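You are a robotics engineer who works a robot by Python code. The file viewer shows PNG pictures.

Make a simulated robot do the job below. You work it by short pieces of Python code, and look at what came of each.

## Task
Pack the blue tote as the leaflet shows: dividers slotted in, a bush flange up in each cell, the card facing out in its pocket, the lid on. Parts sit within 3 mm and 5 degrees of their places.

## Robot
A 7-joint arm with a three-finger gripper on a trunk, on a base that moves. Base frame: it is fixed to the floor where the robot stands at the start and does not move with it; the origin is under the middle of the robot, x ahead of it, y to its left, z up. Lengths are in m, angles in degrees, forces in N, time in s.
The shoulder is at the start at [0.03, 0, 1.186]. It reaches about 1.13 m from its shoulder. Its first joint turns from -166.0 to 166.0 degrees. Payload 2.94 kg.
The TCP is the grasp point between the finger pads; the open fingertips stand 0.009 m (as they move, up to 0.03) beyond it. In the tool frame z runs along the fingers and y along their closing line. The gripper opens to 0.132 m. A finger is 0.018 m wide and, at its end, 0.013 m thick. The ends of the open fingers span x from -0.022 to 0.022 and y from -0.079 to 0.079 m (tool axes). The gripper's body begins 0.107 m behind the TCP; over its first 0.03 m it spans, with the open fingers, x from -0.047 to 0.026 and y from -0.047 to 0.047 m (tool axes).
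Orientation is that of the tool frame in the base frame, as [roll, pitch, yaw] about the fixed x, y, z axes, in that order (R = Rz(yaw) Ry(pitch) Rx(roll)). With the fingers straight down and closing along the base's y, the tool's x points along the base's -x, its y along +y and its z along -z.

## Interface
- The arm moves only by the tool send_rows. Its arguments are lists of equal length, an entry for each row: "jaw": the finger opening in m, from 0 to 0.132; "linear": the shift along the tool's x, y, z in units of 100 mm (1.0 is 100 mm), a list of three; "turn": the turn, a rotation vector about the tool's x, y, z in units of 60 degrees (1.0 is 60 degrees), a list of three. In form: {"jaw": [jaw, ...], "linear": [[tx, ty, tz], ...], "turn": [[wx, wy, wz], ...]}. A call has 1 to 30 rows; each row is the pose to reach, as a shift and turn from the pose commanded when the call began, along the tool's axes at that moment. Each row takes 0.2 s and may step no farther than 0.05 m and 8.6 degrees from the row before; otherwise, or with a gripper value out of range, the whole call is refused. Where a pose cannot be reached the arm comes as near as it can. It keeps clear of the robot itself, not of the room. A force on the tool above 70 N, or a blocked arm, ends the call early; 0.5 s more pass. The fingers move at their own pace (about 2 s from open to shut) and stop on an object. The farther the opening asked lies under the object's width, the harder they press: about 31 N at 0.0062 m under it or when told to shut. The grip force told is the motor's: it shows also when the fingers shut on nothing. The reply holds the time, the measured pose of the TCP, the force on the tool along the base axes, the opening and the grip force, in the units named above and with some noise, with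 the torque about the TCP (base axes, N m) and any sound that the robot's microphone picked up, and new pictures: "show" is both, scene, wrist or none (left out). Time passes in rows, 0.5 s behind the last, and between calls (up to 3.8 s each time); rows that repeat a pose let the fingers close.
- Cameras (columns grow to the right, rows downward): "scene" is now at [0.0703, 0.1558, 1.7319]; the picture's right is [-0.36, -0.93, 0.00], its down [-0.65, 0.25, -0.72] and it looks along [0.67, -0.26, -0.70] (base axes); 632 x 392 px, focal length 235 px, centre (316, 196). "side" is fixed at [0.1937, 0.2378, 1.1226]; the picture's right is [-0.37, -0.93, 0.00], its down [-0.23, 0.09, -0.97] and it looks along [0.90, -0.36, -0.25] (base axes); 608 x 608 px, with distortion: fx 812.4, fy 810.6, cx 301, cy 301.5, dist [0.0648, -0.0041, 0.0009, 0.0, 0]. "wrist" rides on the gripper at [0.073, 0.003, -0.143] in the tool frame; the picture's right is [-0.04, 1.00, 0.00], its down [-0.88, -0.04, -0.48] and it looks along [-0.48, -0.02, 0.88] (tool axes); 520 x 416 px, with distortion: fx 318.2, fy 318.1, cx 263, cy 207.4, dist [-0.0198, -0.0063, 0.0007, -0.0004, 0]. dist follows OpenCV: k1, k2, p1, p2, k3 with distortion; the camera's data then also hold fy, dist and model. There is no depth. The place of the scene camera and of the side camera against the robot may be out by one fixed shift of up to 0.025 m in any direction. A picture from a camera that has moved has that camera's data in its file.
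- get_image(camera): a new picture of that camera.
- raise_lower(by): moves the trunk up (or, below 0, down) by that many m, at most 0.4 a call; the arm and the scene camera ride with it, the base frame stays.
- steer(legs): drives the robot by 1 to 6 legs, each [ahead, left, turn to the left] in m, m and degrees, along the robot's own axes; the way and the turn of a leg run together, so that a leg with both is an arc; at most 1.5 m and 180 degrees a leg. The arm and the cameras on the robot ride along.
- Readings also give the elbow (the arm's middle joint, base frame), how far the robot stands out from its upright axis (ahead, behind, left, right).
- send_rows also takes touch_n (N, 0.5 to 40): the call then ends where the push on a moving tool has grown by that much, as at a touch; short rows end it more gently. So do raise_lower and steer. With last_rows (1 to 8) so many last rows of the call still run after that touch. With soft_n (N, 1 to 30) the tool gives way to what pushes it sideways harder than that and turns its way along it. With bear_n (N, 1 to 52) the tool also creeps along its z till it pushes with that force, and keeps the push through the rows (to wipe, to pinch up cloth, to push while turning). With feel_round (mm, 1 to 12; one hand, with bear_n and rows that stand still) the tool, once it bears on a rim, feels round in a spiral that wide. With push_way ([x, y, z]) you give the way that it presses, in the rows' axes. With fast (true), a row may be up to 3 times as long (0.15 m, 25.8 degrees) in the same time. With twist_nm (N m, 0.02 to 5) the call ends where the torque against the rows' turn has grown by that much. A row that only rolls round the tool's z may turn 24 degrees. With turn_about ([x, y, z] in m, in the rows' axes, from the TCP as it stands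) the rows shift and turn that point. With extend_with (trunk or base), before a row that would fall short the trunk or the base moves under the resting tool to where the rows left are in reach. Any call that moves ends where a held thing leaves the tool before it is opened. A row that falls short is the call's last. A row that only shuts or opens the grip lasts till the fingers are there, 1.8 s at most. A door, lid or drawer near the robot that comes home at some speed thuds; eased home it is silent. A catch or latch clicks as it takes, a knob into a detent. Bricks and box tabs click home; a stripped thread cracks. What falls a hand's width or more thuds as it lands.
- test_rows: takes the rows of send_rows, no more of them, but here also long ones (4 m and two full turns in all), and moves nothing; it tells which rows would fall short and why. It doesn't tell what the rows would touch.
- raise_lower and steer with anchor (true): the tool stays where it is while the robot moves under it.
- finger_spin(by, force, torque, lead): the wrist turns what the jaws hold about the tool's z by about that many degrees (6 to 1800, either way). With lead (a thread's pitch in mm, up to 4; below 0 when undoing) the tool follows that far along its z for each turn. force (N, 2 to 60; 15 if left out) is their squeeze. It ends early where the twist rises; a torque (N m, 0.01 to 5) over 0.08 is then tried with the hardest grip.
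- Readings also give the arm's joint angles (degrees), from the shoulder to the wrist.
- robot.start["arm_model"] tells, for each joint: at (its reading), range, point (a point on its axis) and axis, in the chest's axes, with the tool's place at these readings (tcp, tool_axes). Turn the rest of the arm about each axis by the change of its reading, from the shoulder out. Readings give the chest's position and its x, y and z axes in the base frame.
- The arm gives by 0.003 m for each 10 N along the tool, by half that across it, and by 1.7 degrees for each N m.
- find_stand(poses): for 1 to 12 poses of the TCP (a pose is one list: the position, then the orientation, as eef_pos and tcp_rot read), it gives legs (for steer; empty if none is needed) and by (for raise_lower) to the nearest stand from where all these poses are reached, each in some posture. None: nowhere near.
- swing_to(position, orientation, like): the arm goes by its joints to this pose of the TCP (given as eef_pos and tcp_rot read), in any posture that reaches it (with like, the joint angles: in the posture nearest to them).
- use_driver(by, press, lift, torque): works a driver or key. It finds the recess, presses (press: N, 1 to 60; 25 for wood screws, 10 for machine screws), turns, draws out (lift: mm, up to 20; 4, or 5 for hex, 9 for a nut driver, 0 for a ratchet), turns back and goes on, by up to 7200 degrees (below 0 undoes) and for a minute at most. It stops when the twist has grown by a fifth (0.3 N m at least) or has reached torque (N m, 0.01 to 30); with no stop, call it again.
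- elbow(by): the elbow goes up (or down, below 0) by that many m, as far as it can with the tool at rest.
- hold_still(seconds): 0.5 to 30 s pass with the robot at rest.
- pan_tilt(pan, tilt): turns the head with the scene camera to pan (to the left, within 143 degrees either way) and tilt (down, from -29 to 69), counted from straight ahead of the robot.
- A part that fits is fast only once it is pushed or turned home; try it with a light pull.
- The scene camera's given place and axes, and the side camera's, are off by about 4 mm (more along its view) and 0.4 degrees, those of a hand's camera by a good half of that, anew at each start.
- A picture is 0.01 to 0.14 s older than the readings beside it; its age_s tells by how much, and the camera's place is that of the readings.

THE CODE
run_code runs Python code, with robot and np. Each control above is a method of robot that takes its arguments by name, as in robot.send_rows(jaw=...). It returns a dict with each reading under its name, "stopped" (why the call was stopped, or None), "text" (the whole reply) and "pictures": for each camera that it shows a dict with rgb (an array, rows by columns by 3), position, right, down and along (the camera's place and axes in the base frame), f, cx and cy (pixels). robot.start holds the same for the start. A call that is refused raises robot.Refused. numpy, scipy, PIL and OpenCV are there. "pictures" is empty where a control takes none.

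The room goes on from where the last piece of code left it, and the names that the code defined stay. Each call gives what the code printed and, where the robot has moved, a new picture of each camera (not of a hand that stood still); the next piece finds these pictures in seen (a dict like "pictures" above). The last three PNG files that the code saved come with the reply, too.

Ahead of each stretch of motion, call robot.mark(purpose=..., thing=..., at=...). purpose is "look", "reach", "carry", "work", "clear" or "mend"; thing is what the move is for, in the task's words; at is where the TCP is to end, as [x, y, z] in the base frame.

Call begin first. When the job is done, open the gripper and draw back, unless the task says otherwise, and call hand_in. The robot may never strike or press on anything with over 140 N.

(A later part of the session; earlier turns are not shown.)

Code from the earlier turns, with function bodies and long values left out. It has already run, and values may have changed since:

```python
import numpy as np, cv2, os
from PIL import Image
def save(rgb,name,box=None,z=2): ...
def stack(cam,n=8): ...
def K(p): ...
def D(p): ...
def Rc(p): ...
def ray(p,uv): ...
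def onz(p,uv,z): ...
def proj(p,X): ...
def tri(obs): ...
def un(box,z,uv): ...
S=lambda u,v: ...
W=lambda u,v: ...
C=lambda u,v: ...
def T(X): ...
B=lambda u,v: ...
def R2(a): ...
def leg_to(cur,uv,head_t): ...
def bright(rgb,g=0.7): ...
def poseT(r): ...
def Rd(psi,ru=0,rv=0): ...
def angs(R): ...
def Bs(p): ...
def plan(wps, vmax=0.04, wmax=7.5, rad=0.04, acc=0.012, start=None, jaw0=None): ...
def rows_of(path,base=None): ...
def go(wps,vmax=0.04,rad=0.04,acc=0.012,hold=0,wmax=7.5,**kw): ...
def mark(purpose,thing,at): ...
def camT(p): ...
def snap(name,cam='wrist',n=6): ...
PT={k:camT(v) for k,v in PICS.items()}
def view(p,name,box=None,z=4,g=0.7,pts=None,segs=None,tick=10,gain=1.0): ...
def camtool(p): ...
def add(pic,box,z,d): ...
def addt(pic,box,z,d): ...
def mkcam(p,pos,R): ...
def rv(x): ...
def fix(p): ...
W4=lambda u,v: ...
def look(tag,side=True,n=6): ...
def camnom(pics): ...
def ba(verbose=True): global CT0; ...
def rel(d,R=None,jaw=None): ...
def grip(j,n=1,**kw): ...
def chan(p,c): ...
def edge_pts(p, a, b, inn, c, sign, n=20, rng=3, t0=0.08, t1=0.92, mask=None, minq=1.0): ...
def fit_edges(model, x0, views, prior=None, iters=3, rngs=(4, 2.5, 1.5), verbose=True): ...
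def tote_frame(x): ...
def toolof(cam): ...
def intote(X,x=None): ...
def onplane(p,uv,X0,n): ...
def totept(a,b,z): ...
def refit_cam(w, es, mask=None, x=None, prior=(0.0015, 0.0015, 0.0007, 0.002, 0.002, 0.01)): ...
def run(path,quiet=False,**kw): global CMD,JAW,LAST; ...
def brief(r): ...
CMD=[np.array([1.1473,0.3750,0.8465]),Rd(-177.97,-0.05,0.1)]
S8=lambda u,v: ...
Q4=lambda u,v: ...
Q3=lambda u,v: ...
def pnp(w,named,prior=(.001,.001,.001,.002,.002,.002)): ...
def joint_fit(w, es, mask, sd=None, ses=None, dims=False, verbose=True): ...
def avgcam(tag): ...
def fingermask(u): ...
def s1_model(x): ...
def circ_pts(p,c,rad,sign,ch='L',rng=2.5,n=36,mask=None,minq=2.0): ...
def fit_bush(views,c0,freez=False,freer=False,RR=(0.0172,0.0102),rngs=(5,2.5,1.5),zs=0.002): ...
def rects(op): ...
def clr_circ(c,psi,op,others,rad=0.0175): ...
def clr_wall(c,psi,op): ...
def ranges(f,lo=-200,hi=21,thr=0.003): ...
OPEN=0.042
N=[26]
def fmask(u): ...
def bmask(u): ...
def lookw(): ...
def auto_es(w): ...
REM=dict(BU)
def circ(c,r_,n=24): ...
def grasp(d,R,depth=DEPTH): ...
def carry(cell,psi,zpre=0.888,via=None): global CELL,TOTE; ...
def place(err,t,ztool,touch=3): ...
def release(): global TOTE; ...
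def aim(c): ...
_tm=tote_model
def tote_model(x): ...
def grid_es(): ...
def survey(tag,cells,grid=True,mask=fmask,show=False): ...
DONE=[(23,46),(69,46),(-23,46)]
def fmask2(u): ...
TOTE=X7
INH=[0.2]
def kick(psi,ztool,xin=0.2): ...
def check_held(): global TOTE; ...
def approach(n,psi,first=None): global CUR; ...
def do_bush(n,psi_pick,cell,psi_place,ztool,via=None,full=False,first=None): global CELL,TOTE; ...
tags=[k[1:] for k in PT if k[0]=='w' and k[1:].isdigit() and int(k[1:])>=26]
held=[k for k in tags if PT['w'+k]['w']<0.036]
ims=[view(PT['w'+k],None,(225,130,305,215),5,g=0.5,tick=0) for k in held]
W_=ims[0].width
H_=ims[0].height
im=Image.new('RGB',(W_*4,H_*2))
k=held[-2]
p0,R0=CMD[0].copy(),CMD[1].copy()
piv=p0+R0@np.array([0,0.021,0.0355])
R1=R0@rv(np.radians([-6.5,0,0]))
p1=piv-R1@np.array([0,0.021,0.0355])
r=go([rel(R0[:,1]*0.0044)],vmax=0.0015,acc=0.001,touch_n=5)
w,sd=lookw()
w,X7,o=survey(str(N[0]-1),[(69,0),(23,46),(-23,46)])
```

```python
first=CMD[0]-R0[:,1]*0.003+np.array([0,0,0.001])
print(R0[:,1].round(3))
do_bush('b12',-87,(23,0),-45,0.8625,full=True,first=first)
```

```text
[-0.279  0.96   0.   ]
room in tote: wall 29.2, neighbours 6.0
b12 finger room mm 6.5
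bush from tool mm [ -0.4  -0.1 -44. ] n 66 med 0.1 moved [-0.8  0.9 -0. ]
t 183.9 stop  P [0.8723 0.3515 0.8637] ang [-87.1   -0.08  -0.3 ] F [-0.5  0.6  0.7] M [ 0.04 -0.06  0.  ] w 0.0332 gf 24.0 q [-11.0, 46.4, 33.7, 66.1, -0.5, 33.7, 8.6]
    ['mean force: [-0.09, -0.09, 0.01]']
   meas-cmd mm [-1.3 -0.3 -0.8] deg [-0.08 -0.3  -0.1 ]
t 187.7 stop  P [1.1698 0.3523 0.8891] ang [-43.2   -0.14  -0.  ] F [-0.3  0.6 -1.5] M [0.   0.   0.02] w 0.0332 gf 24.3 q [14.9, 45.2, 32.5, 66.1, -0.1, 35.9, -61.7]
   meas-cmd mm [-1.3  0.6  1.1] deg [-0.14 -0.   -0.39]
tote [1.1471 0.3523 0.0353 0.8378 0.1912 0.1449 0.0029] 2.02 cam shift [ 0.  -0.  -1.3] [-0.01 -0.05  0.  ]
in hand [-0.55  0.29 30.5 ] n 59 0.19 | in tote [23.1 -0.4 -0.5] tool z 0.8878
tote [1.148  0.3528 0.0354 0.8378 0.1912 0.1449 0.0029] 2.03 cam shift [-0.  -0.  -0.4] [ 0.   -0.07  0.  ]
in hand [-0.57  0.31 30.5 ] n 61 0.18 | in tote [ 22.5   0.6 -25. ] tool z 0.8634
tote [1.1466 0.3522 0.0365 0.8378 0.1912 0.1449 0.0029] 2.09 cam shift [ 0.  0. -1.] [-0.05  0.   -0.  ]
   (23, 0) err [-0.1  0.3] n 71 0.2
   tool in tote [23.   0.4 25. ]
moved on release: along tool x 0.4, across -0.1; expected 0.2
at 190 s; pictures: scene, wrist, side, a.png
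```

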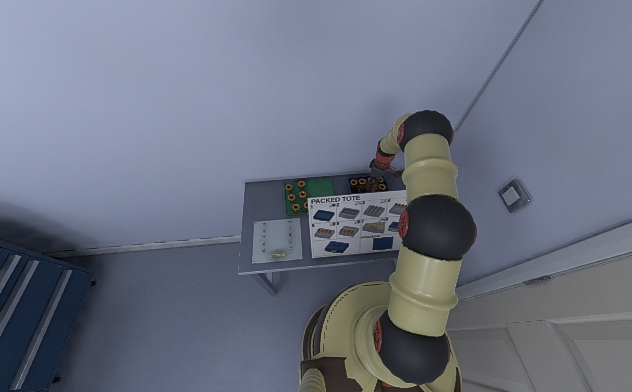

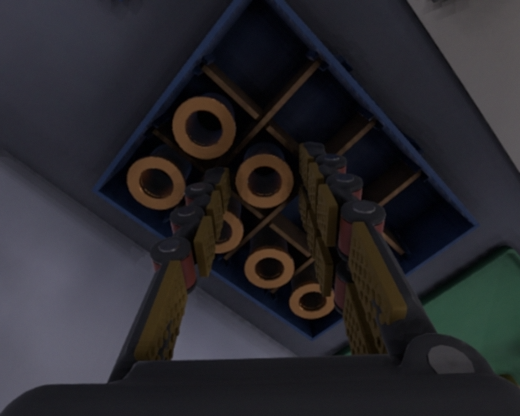

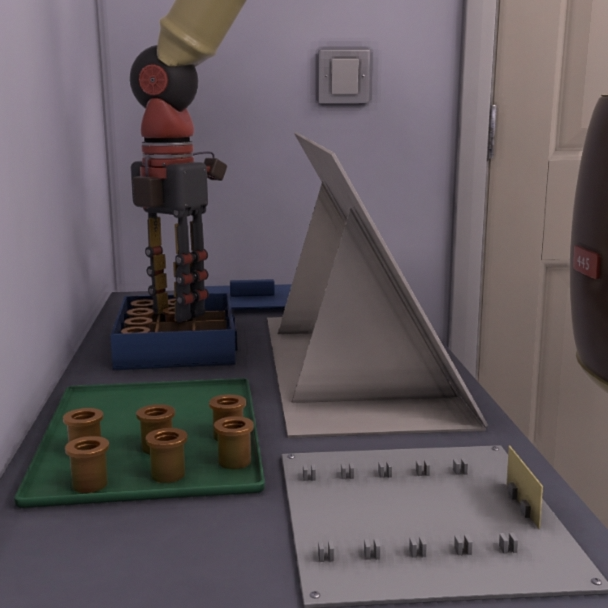

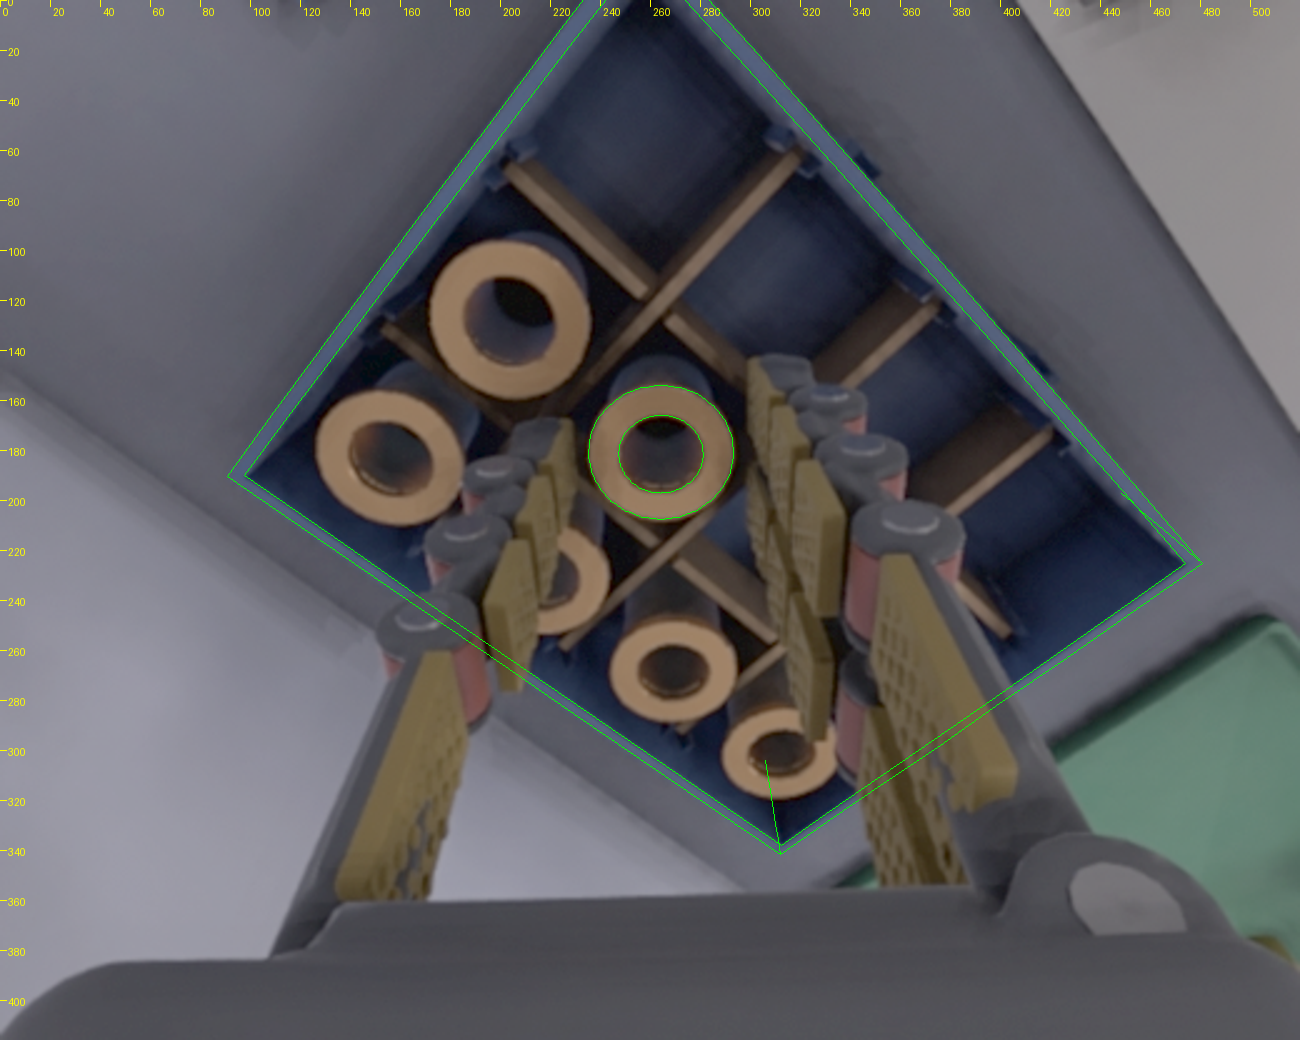

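```python
do_bush('b21',-90,(-23,0),-45,0.8625,full=True)
```

```text
room in tote: wall 29.2, neighbours 6.0
b21 finger room mm 11.1
bush from tool mm [ -0.4   0.6 -43.3] n 63 med 0.11 moved [-0.7  0.7 -0.1]
t 196.5 stop  P [0.8121 0.4122 0.8638] ang [-89.9  -0.2  -0.3] F [-0.2 -0.3  0.3] M [-0.    0.01 -0.01] w 0.0331 gf 24.2 q [-14.7, 57.0, 26.2, 53.9, -0.4, 42.8, 15.0]
    ['mean force: [-0.21, -0.06, 0.01]']
   meas-cmd mm [-1.  -0.4 -1.4] deg [-0.2 -0.3  0.1]
t 200.2 stop  P [1.123  0.3508 0.8891] ang [-42.9    0.01  -0.14] F [-0.1 -0.3 -2. ] M [ 0.02 -0.   -0.01] w 0.0331 gf 23.8 q [11.0, 43.8, 33.3, 68.1, 0.0, 34.5, -58.0]
   meas-cmd mm [-0.5  0.2  1.1] deg [ 0.01 -0.14  0.01]
tote [1.1475 0.3521 0.0355 0.8378 0.1912 0.1449 0.0029] 2.04 cam shift [-0.  0. -1.] [-0.06  0.03  0.  ]
in hand [ 0.1   0.27 30.5 ] n 60 0.11 | in tote [-24.2   0.2  -0.5] tool z 0.8878
tote [1.1477 0.3525 0.0354 0.8378 0.1912 0.1449 0.0029] 2.03 cam shift [-0.  -0.  -0.6] [-0.06 -0.    0.  ]
in hand [ 0.05  0.31 30.5 ] n 62 0.2 | in tote [-22.6   0.1 -24.6] tool z 0.8638
tote [1.1472 0.3519 0.0347 0.8378 0.1912 0.1449 0.0029] 1.99 cam shift [ 0.   0.  -0.1] [-0.05  0.   -0.  ]
   (-23, 0) err [0.4 0.1] n 72 0.11
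   tool in tote [-22.4  -0.3  26.4]
moved on release: along tool x -0.0, across 0.0; expected 0.2
at 204 s; pictures: scene, wrist, side, a.png
```

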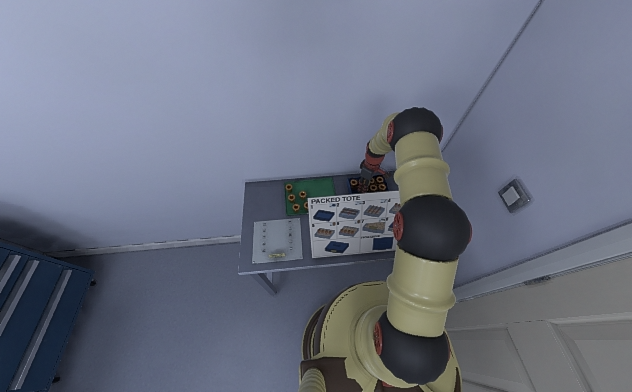

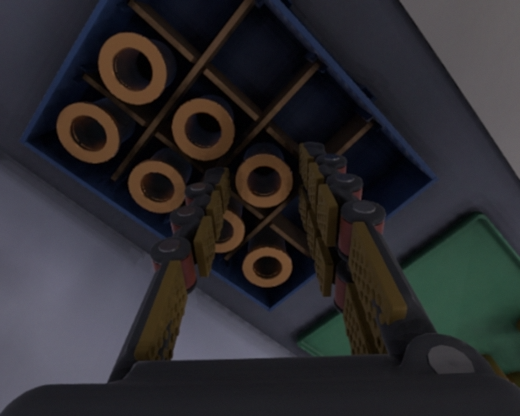

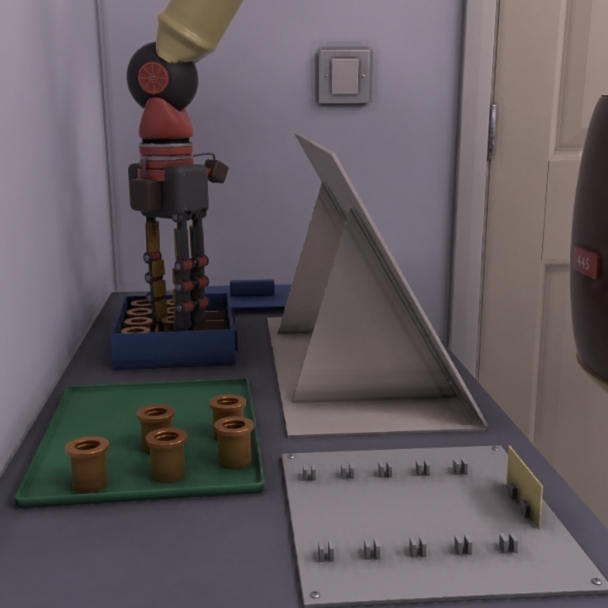

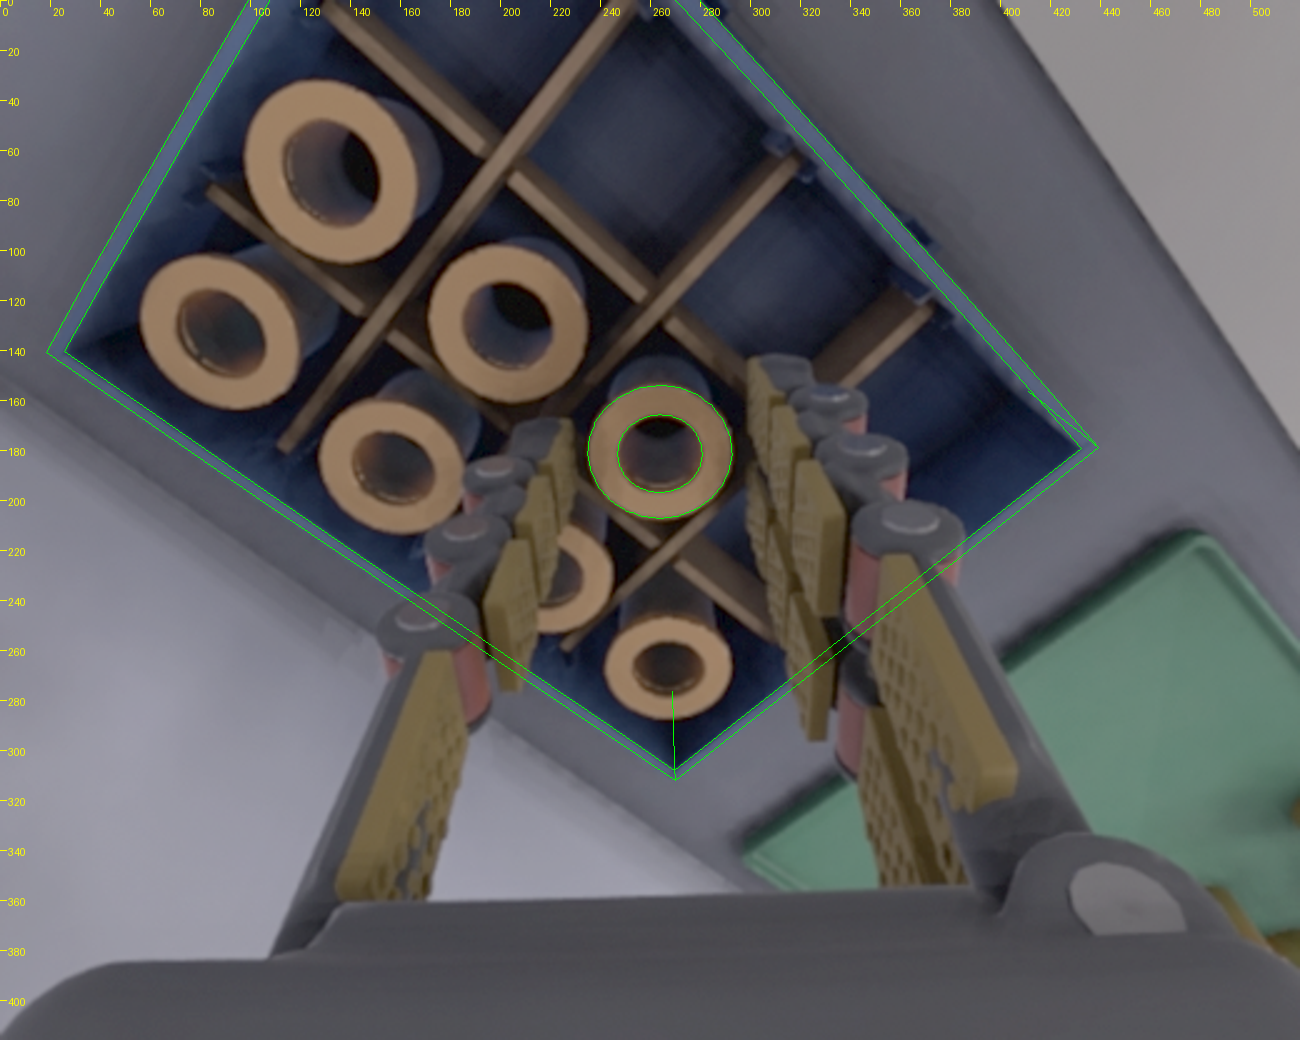

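```python
def do_bush2(n,psi_pick,cell,psi_place,ztool,via=None,first=None,kf=0.4,xin=0.0003,slip=0.0348):
    global TOTE,CELL
    cell=np.array(cell,float)
    print('room in tote: wall %.1f, neighbours %.1f'%(clr_wall(cell*1e-3,psi_place,0.036)*1e3,clr_circ(cell*1e-3,psi_place,0.036,[np.array(q)*1e-3 for q in DONE])*1e3))
    w,sd,x,d,k,R=approach(n,psi_pick,first); assert k>40
    grasp(d-R[:,0]*xin,R)
    w,sd,x,err,t=carry(cell-kf*kick(psi_place,ztool),psi_place,via=via)
    kk=kf*kick(psi_place,ztool,INH[0]); want=aim(cell*1e-3)-kk
    def lat(err):
        e=(err+CELL*1e3-want)*1e-3; assert np.linalg.norm(e)<0.004,e
        c,e1,e2=tote_frame(TOTE); return -(e1*e[0]+e2*e[1])
    l=lat(err); r=go([rel(l+[0,0,-0.004]),rel(l+[0,0,ztool-t[2]])],vmax=0.005,acc=0.003,rad=0.002,touch_n=3,quiet=True)
    if r['stopped']: brief(r); raise RuntimeError('early touch')
    w,sd,x,err,t=check_held(); l=lat(err); held=err+CELL*1e3
    if np.linalg.norm(l)>0.0011:
        print('trim',(l*1e3).round(1)); go([rel(l)],vmax=0.003,acc=0.003,quiet=True); w,sd,x,err,t=check_held(); held=err+CELL*1e3
    CELL=cell*1e-3; mark('clear','bush',[CMD[0][0],CMD[0][1],0.902]); grip(slip,1)
    lookw(); DONE.append(tuple(int(v) for v in cell))
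    w,X7,o=survey(str(N[0]-1),[DONE[-1]]); TOTE=X7; x1=o[DONE[-1]]
    mv=intote(x1[:3])[:2]-held; a=np.radians(psi_place); print('moved on release: along tool x %.1f, across %.1f; expected %.1f'%(mv@[np.cos(a),np.sin(a)],mv@[np.sin(a),-np.cos(a)],np.linalg.norm(kk)))
    view(w,'a.png',None,2.5,g=0.55,tick=20,segs=circ(x1[:3],x1[3])+circ(x1[:3],x1[4])+[v[:2] for v in _tm(TOTE).values()])
do_bush2('b01',10,(-69,0),14,0.8703)
```

```text
room in tote: wall 6.2, neighbours -4.2
b01 finger room mm 14.8
bush from tool mm [ -2.5  -0.7 -43. ] n 68 med 0.11 moved [-3.   0.  -0.1]
t 209.6 stop  P [0.8324 0.2851 0.8641] ang [ 9.9   0.07 -0.39] F [ 0.7 -0.4 -0.3] M [-0.02 -0.02  0.03] w 0.0336 gf 24.2 q [-16.1, 39.6, 38.1, 75.0, -0.9, 27.0, -83.0]
    ['mean force: [0.2, -0.09, -0.05]']
   meas-cmd mm [ 0.   1.4 -1.4] deg [ 0.07 -0.39 -0.1 ]
t 212.4 stop  P [1.0773 0.348  0.8881] ang [15.8  -0.01 -0.32] F [ 0.8  0.5 -1.1] M [-0.01 -0.02  0.03] w 0.0336 gf 23.7 q [7.0, 42.5, 34.1, 69.8, -0.5, 33.2, -112.3]
   meas-cmd mm [-0.3 -0.3  0.1] deg [-0.01 -0.32 -0.19]
tote [1.1477 0.3513 0.0341 0.8378 0.1912 0.1449 0.0029] 1.95 cam shift [-0.   0.  -0.4] [-0.02  0.03  0.  ]
in hand [ 0.17  0.22 30.5 ] n 62 0.1 | in tote [-69.5  -0.6  -1.4] tool z 0.8869
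tote [1.147  0.351  0.0356 0.8378 0.1912 0.1449 0.0029] 2.04 cam shift [ 0.   0.  -0.6] [-0.03  0.02 -0.  ]
in hand [ 0.15  0.21 30.5 ] n 63 0.1 | in tote [-69.1   0.2 -17.3] tool z 0.871
t 215.4 stop  P [1.0766 0.3487 0.8718] ang [15.8  -0.11 -0.34] F [-0.1  0.4 -0.1] M [-0.02  0.   -0.02] w 0.0351 gf 0.0 q [6.9, 44.3, 34.2, 68.7, -0.5, 32.6, -112.2]
    ['mean force: [-0.12, -0.04, -0.56]']
   meas-cmd mm [-0.7 -0.1  0.4] deg [-0.11 -0.34 -0.19]
tote [1.1471 0.3512 0.0352 0.8378 0.1912 0.1449 0.0029] 2.01 cam shift [-0. -0.  0.] [-0.03  0.03  0.  ]
   (-69, 0) err [1.3 0.9] n 71 0.1
   tool in tote [-70.4   0.1  33.4]
moved on release: along tool x 1.5, across -0.3; expected 0.7
at 215 s; pictures: scene, wrist, side, a.png
```

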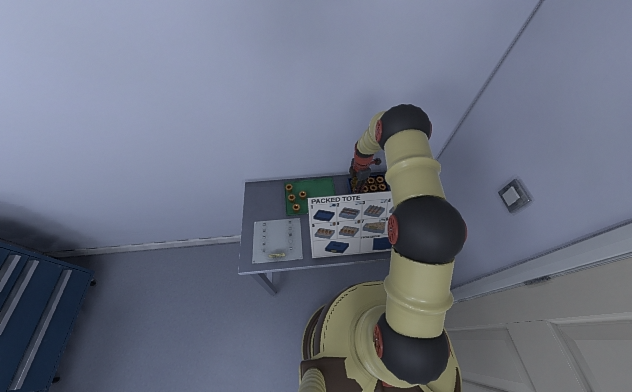

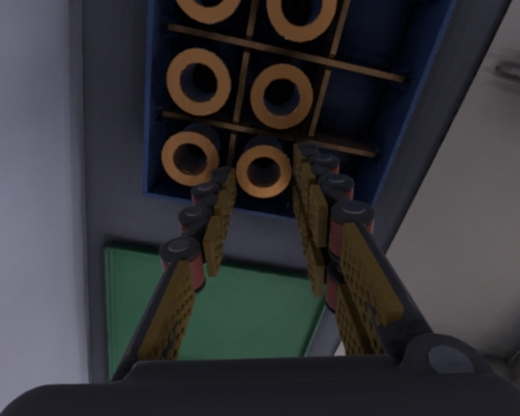

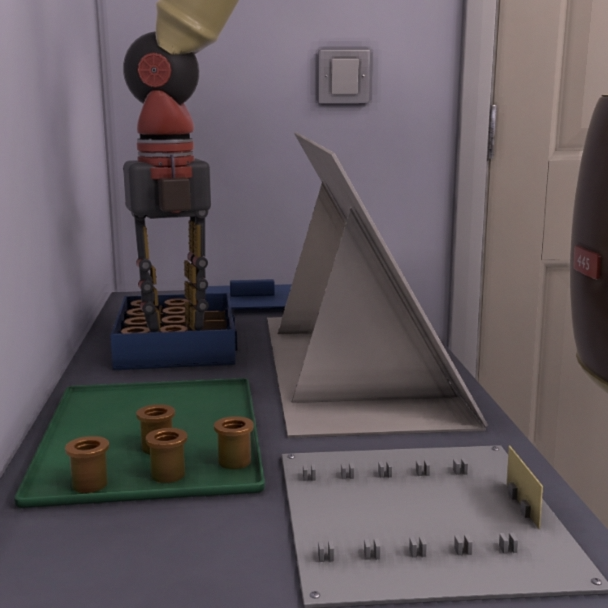

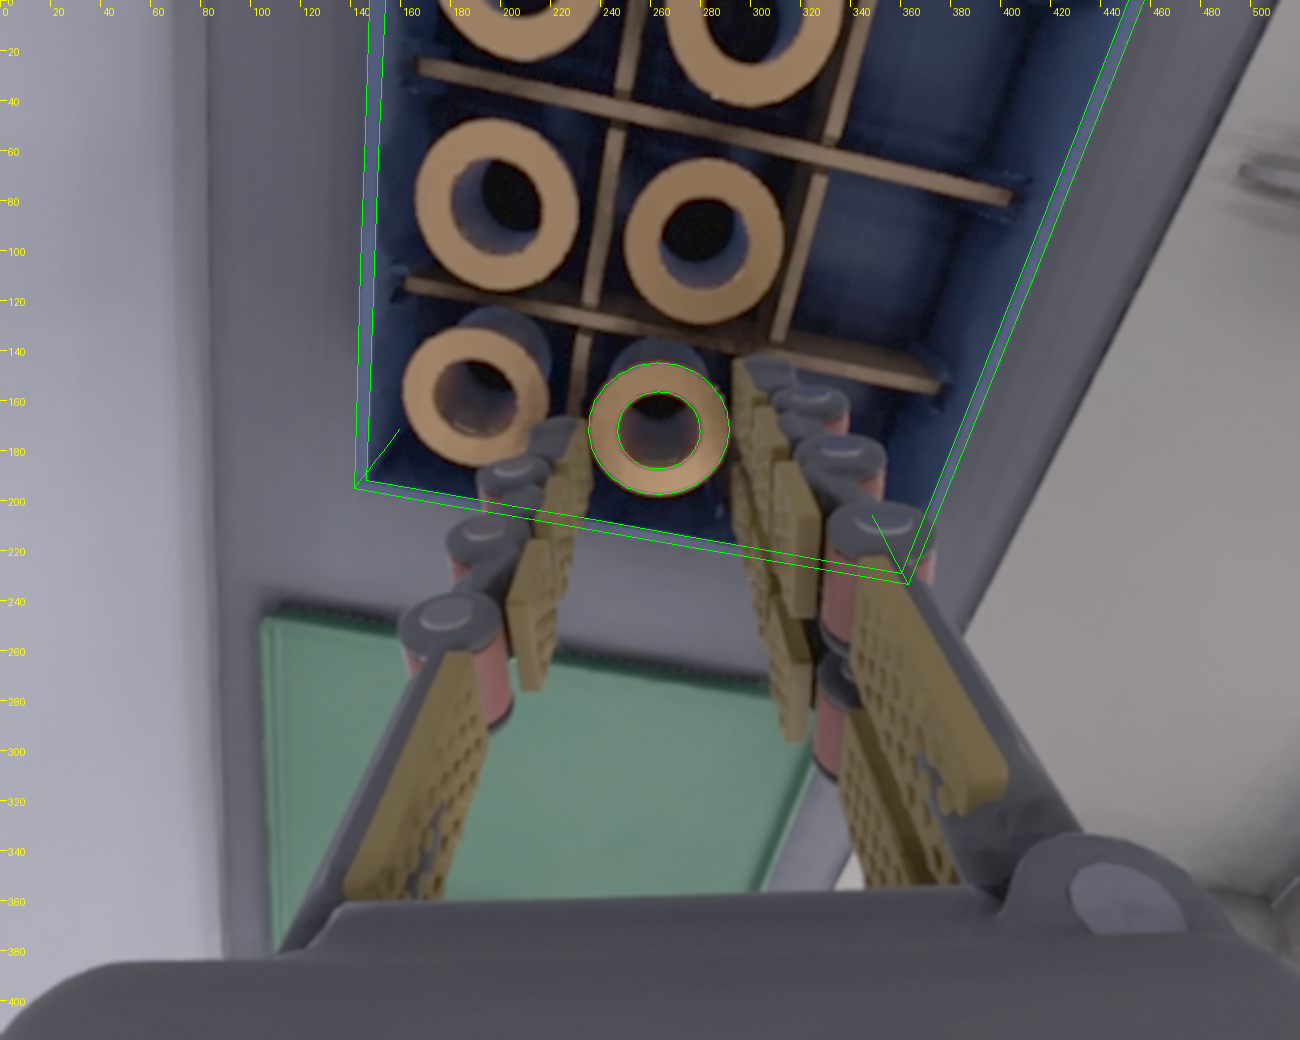

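```python
for n in REM:
    print(n,ranges(lambda p:clr_circ(REM[n],p,OPEN,[v for k,v in REM.items() if k!=n])))
for cell in [(23,-46),(-23,-46),(69,-46),(-69,-46)]:
    c=np.array(cell)*1e-3
    for op in (0.036,0.042):
        print(cell,op,ranges(lambda p:min(clr_wall(c,p,op),clr_circ(c,p,op,[np.array(q)*1e-3 for q in DONE])),lo=-270,hi=90,thr=0.0005))
```

```text
b00 [(-182, -139, -161, np.float64(7.4)), (-116, 20, -63, np.float64(29.0))]
b10 [(-200, -25, -117, np.float64(11.4)), (-2, 20, 19, np.float64(7.4))]
b11 [(-200, -126, -178, np.float64(26.9)), (-90, -63, -76, np.float64(4.8)), (-27, 20, 20, np.float64(21.8))]
b20 [(-200, 20, -90, np.float64(33.5))]
(23, -46) 0.036 [(-270, -242, -256, np.float64(5.7)), (-118, -90, -104, np.float64(5.7))]
(23, -46) 0.042 [(-270, -245, -256, np.float64(6.4)), (-115, -90, -104, np.float64(6.4))]
(-23, -46) 0.036 [(-270, -242, -256, np.float64(5.7)), (-118, -90, -104, np.float64(5.7))]
(-23, -46) 0.042 [(-270, -245, -256, np.float64(6.4)), (-115, -90, -104, np.float64(6.4))]
(69, -46) 0.036 []
(69, -46) 0.042 []
(-69, -46) 0.036 []
(-69, -46) 0.042 []
at 215 s; pictures: none, as the robot has not moved
```

```python
print(clr_circ(REM['b11'],-18,OPEN,[v for k,v in REM.items() if k!='b11']))
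do_bush('b11',-18,(23,-46),-104,0.8625,full=True)
```

```text
0.008326895357091135
room in tote: wall 6.4, neighbours 6.4
b11 finger room mm 8.3
bush from tool mm [ -1.9  -0.7 -44.1] n 66 med 0.1 moved [-2.   0.5 -0.1]
t 221.4 stop  P [0.8152 0.3475 0.864 ] ang [-17.9   -0.09  -0.29] F [-0.6 -0.5 -0.3] M [-0.02  0.   -0.01] w 0.0332 gf 24.5 q [-16.0, 47.8, 32.5, 64.9, -0.4, 34.5, -55.6]
    ['mean force: [-0.08, -0.1, 0.01]']
   meas-cmd mm [ 1.2 -0.6 -0.4] deg [-0.09 -0.29  0.1 ]
t 225.8 stop  P [1.1715 0.3071 0.8881] ang [-101.9    -0.2    -0.47] F [-0.5  0.5 -1. ] M [-0.02  0.   -0.01] w 0.0332 gf 18.3 q [15.9, 39.7, 36.0, 73.0, -0.8, 31.0, -3.3]
   meas-cmd mm [-0.3  1.9  0.1] deg [-0.2  -0.47  0.09]
tote [1.1481 0.3533 0.0371 0.8378 0.1912 0.1449 0.0029] 2.12 cam shift [-0.  -0.1 -0.1] [0.06 0.03 0.  ]
in hand [-0.86  0.39 30.5 ] n 60 0.2 | in tote [ 22.1 -46.5  -0.4] tool z 0.888
tote [1.1473 0.3531 0.0373 0.8378 0.1912 0.1449 0.0029] 2.14 cam shift [ 0.   0.  -0.8] [ 0.04 -0.01 -0.  ]
in hand [-0.99  0.42 30.5 ] n 64 0.11 | in tote [ 23.7 -46.  -25.6] tool z 0.8627
tote [1.1485 0.3531 0.0369 0.8378 0.1912 0.1449 0.0029] 2.11 cam shift [-0. -0. -0.] [0.06 0.02 0.  ]
   (23, -46) err [ 0.4 -0.3] n 72 0.2
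   tool in tote [ 23.5 -46.7  24.1]
moved on release: along tool x 0.4, across 0.2; expected 0.2
at 228 s; pictures: scene, wrist, side, a.png
```

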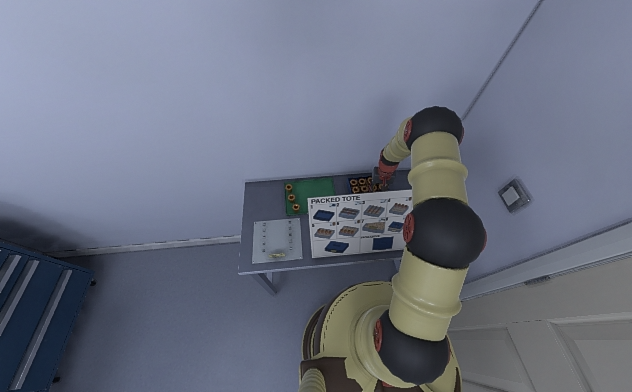

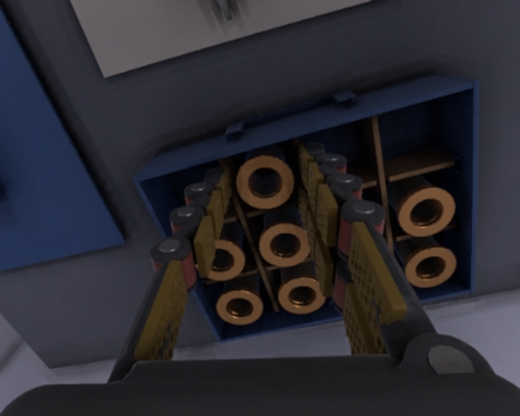

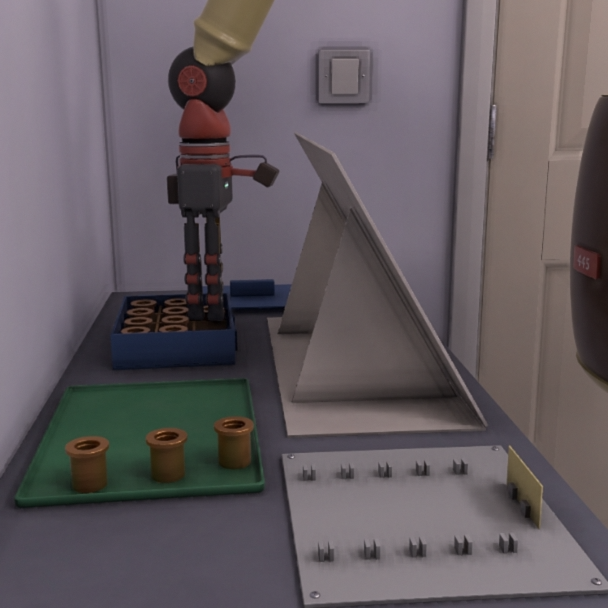

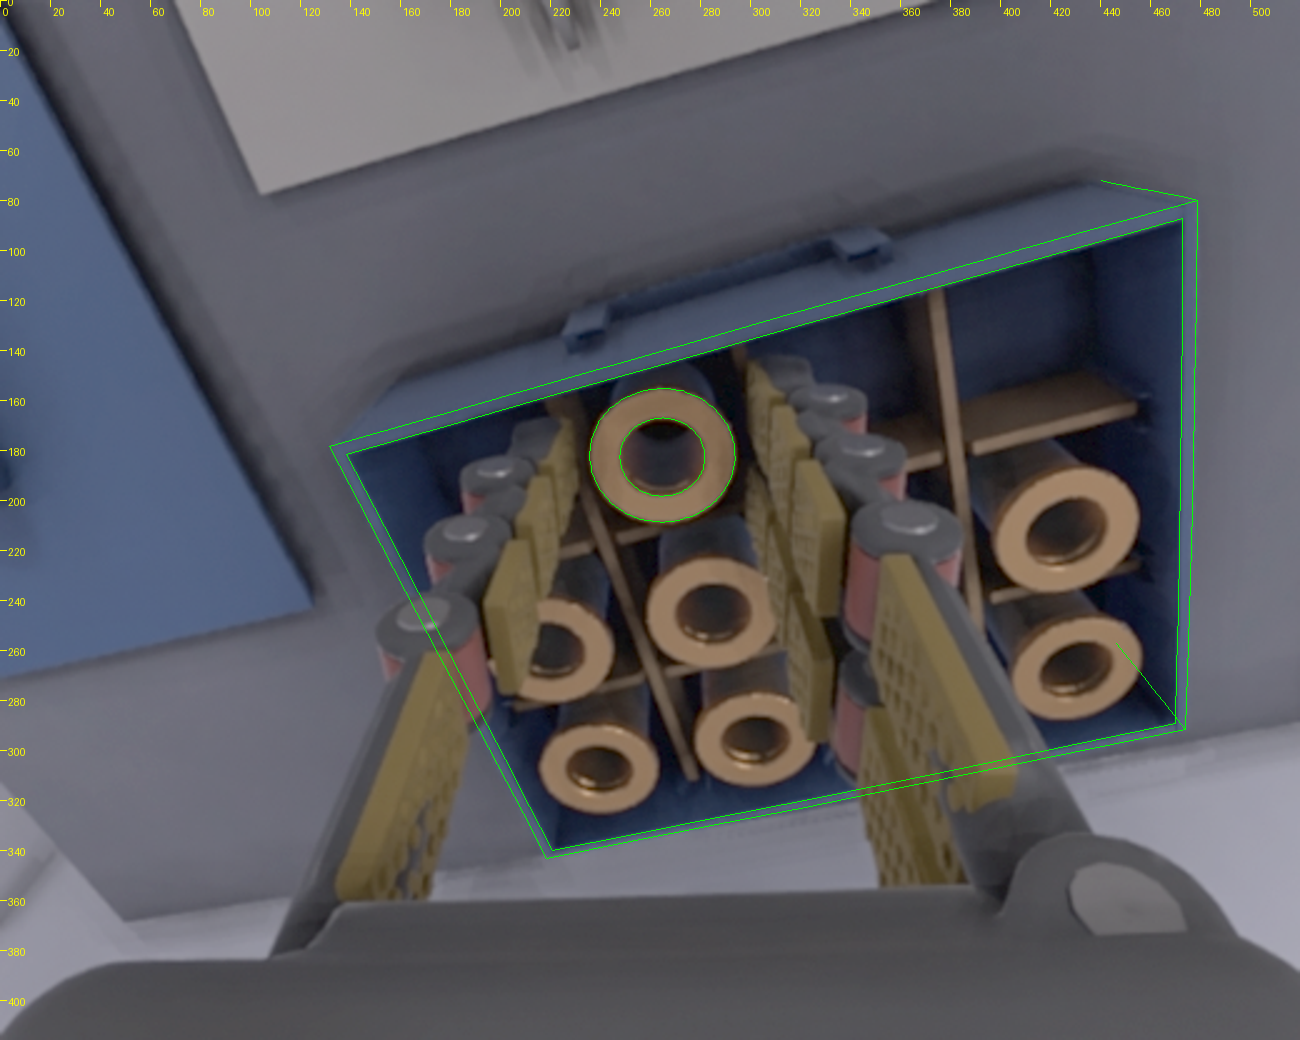

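```python
do_bush2('b10',-106,(-23,-46),-104,0.8701,kf=0.85,xin=0.0004)
```

```text
room in tote: wall 6.0, neighbours -4.2
b10 finger room mm 17.5
bush from tool mm [ -0.8  -0.1 -42.5] n 68 med 0.19 moved [-0.9  0.4  0.3]
t 234.9 stop  P [0.7609 0.3368 0.864 ] ang [-105.8    -0.03   -0.1 ] F [1.1 0.  0.2] M [0.03 0.02 0.01] w 0.0332 gf 24.0 q [-20.7, 48.3, 32.2, 64.1, -0.1, 35.1, 36.6]
    ['mean force: [0.09, 0.35, 0.13]']
   meas-cmd mm [ 1.   1.2 -2. ] deg [-0.03 -0.1   0.2 ]
t 238.8 stop  P [1.1279 0.307  0.889 ] ang [-101.7     0.23   -0.35] F [-0.7  0.5 -1.3] M [-0.01 -0.    0.03] w 0.0332 gf 23.9 q [12.1, 38.3, 36.9, 74.7, -0.4, 29.6, 0.0]
   meas-cmd mm [0.5 0.3 1. ] deg [ 0.23 -0.35  0.19]
tote [1.1474 0.3528 0.0381 0.8378 0.1912 0.1449 0.0029] 2.18 cam shift [ 0.   0.  -0.1] [ 0.02  0.   -0.  ]
in hand [ 0.01  0.32 30.5 ] n 61 0.11 | in tote [-21.7 -44.7  -0.1] tool z 0.8882
tote [1.1482 0.3526 0.0387 0.8378 0.1912 0.1449 0.0029] 2.22 cam shift [-0.   0.  -0.3] [0.03 0.03 0.  ]
in hand [-0.03  0.33 30.5 ] n 62 0.11 | in tote [-23.6 -44.1 -18.4] tool z 0.87
trim [ 1.1 -0.5 -0. ]
tote [1.1479 0.3527 0.0384 0.8378 0.1912 0.1449 0.0029] 2.2 cam shift [ 0.  -0.  -0.3] [ 0.04  0.03 -0.  ]
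in hand [-0.03  0.33 30.5 ] n 61 0.11 | in tote [-22.3 -44.1 -18.2] tool z 0.8702
t 242.1 stop  P [1.1273 0.3062 0.8697] ang [-101.7     0.14   -0.33] F [-0.7 -0.6 -0.4] M [-0.01 -0.01 -0.03] w 0.0342 gf 0.1 q [12.1, 40.4, 37.1, 73.4, -0.3, 28.6, 0.0]
    ['mean force: [-0.17, -0.09, -0.16]']
   meas-cmd mm [-0.2 -0.1 -0.2] deg [ 0.13 -0.33  0.19]
tote [1.148  0.3522 0.0375 0.8378 0.1912 0.1449 0.0029] 2.15 cam shift [-0.   0.  -0.7] [0.03 0.03 0.  ]
   (-23, -46) err [ 0.8 -0.4] n 70 0.11
   tool in tote [-21.9 -45.1  31.8]
moved on release: along tool x 2.2, across -0.7; expected 1.8
at 242 s; pictures: scene, wrist, side, a.png
```

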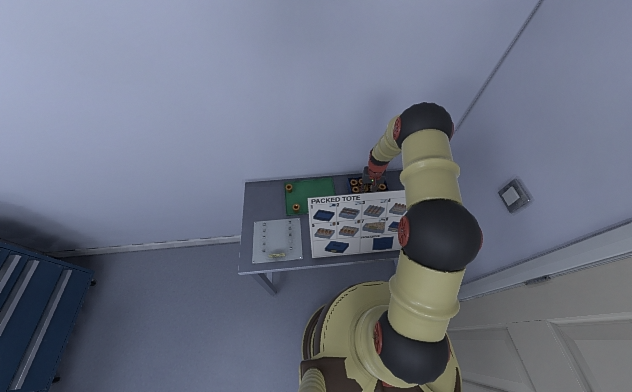

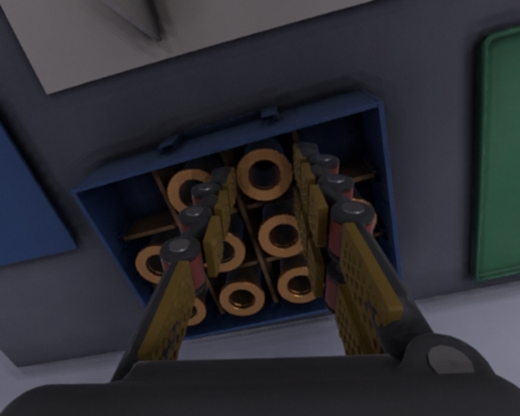

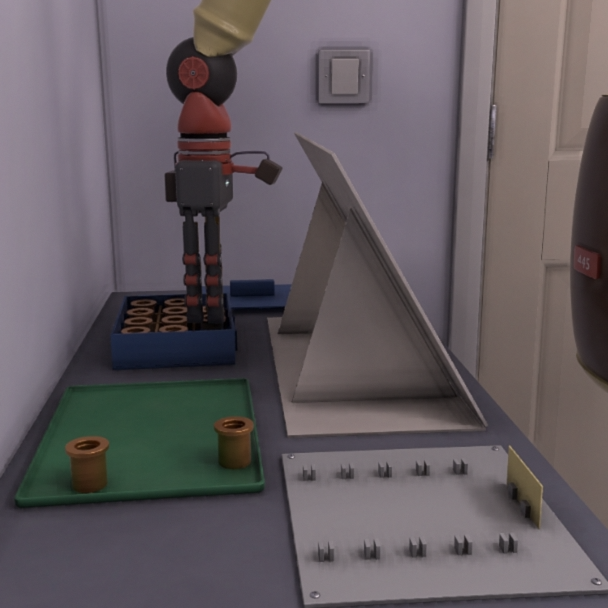

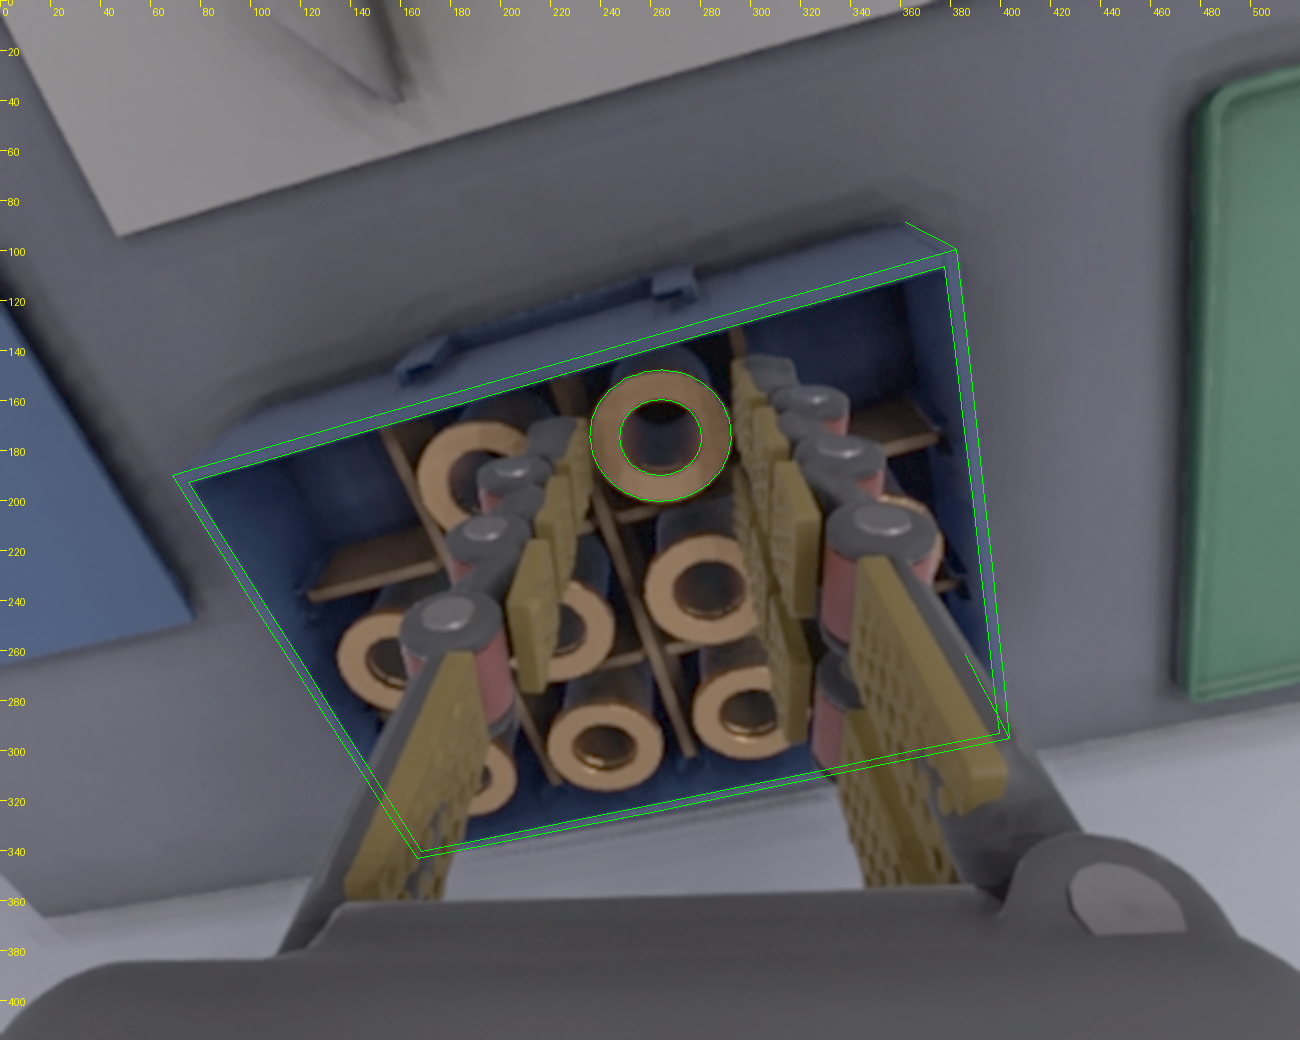

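```python
do_bush2('b20',-102,(69,-46),-104,0.8745,kf=0.92,xin=0.0005)
```

```text
room in tote: wall -9.0, neighbours -4.4
b20 finger room mm 85.4
bush from tool mm [ -1.1   0.7 -43.3] n 66 med 0.19 moved [-0.4  0.6  0.5]
t 249.0 stop  P [0.7501 0.3976 0.8629] ang [-101.7    -0.06   -0.29] F [-0.9 -0.3  0.9] M [0.01 0.04 0.  ] w 0.0337 gf 23.9 q [-19.8, 57.8, 25.6, 53.1, -0.4, 43.3, 31.9]
    ['mean force: [0.12, 0.17, 0.08]']
   meas-cmd mm [ 0.8 -1.9 -2.3] deg [-0.06 -0.29  0.3 ]
t 253.5 stop  P [1.2189 0.3095 0.889 ] ang [-101.7    -0.06   -0.29] F [-0.1 -0.9 -1.2] M [ 0.01  0.01 -0.02] w 0.0337 gf 23.9 q [20.0, 41.9, 34.5, 70.4, -0.5, 32.8, -7.7]
   meas-cmd mm [-0.2 -0.1  1. ] deg [-0.06 -0.29  0.15]
tote [1.1478 0.3524 0.0369 0.8378 0.1912 0.1449 0.0029] 2.11 cam shift [ 0. -0. -0.] [ 0.03 -0.03  0.  ]
in hand [ 1.23  0.1  30.5 ] n 62 0.12 | in tote [ 69.9 -46.2  -0.1] tool z 0.8883
tote [1.148  0.3521 0.037  0.8378 0.1912 0.1449 0.0029] 2.12 cam shift [-0.   0.  -0.6] [-0.01 -0.01 -0.  ]
in hand [ 1.19  0.09 30.5 ] n 63 0.1 | in tote [ 69.3 -45.7 -14.2] tool z 0.8741
t 255.7 stop  P [1.2186 0.3118 0.8733] ang [-101.7    -0.24   -0.16] F [-0.4 -0.1 -0.1] M [-0.01 -0.   -0.01] w 0.0481 gf 0.1 q [19.9, 43.6, 34.5, 69.3, -0.3, 32.4, -7.7]
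    ['mean force: [0.04, -0.07, -0.67]']
   meas-cmd mm [ 0.2  1.9 -0.9] deg [-0.24 -0.15  0.15]
tote [1.148  0.3527 0.0375 0.8378 0.1912 0.1449 0.0029] 2.15 cam shift [ 0.  -0.   0.4] [ 0.02 -0.    0.  ]
   (69, -46) err [-0.5 -1.3] n 71 0.11
   tool in tote [ 69.  -43.8  36.6]
moved on release: along tool x 1.8, across 0.3; expected 0.4
at 256 s; pictures: scene, wrist, side, a.png
```

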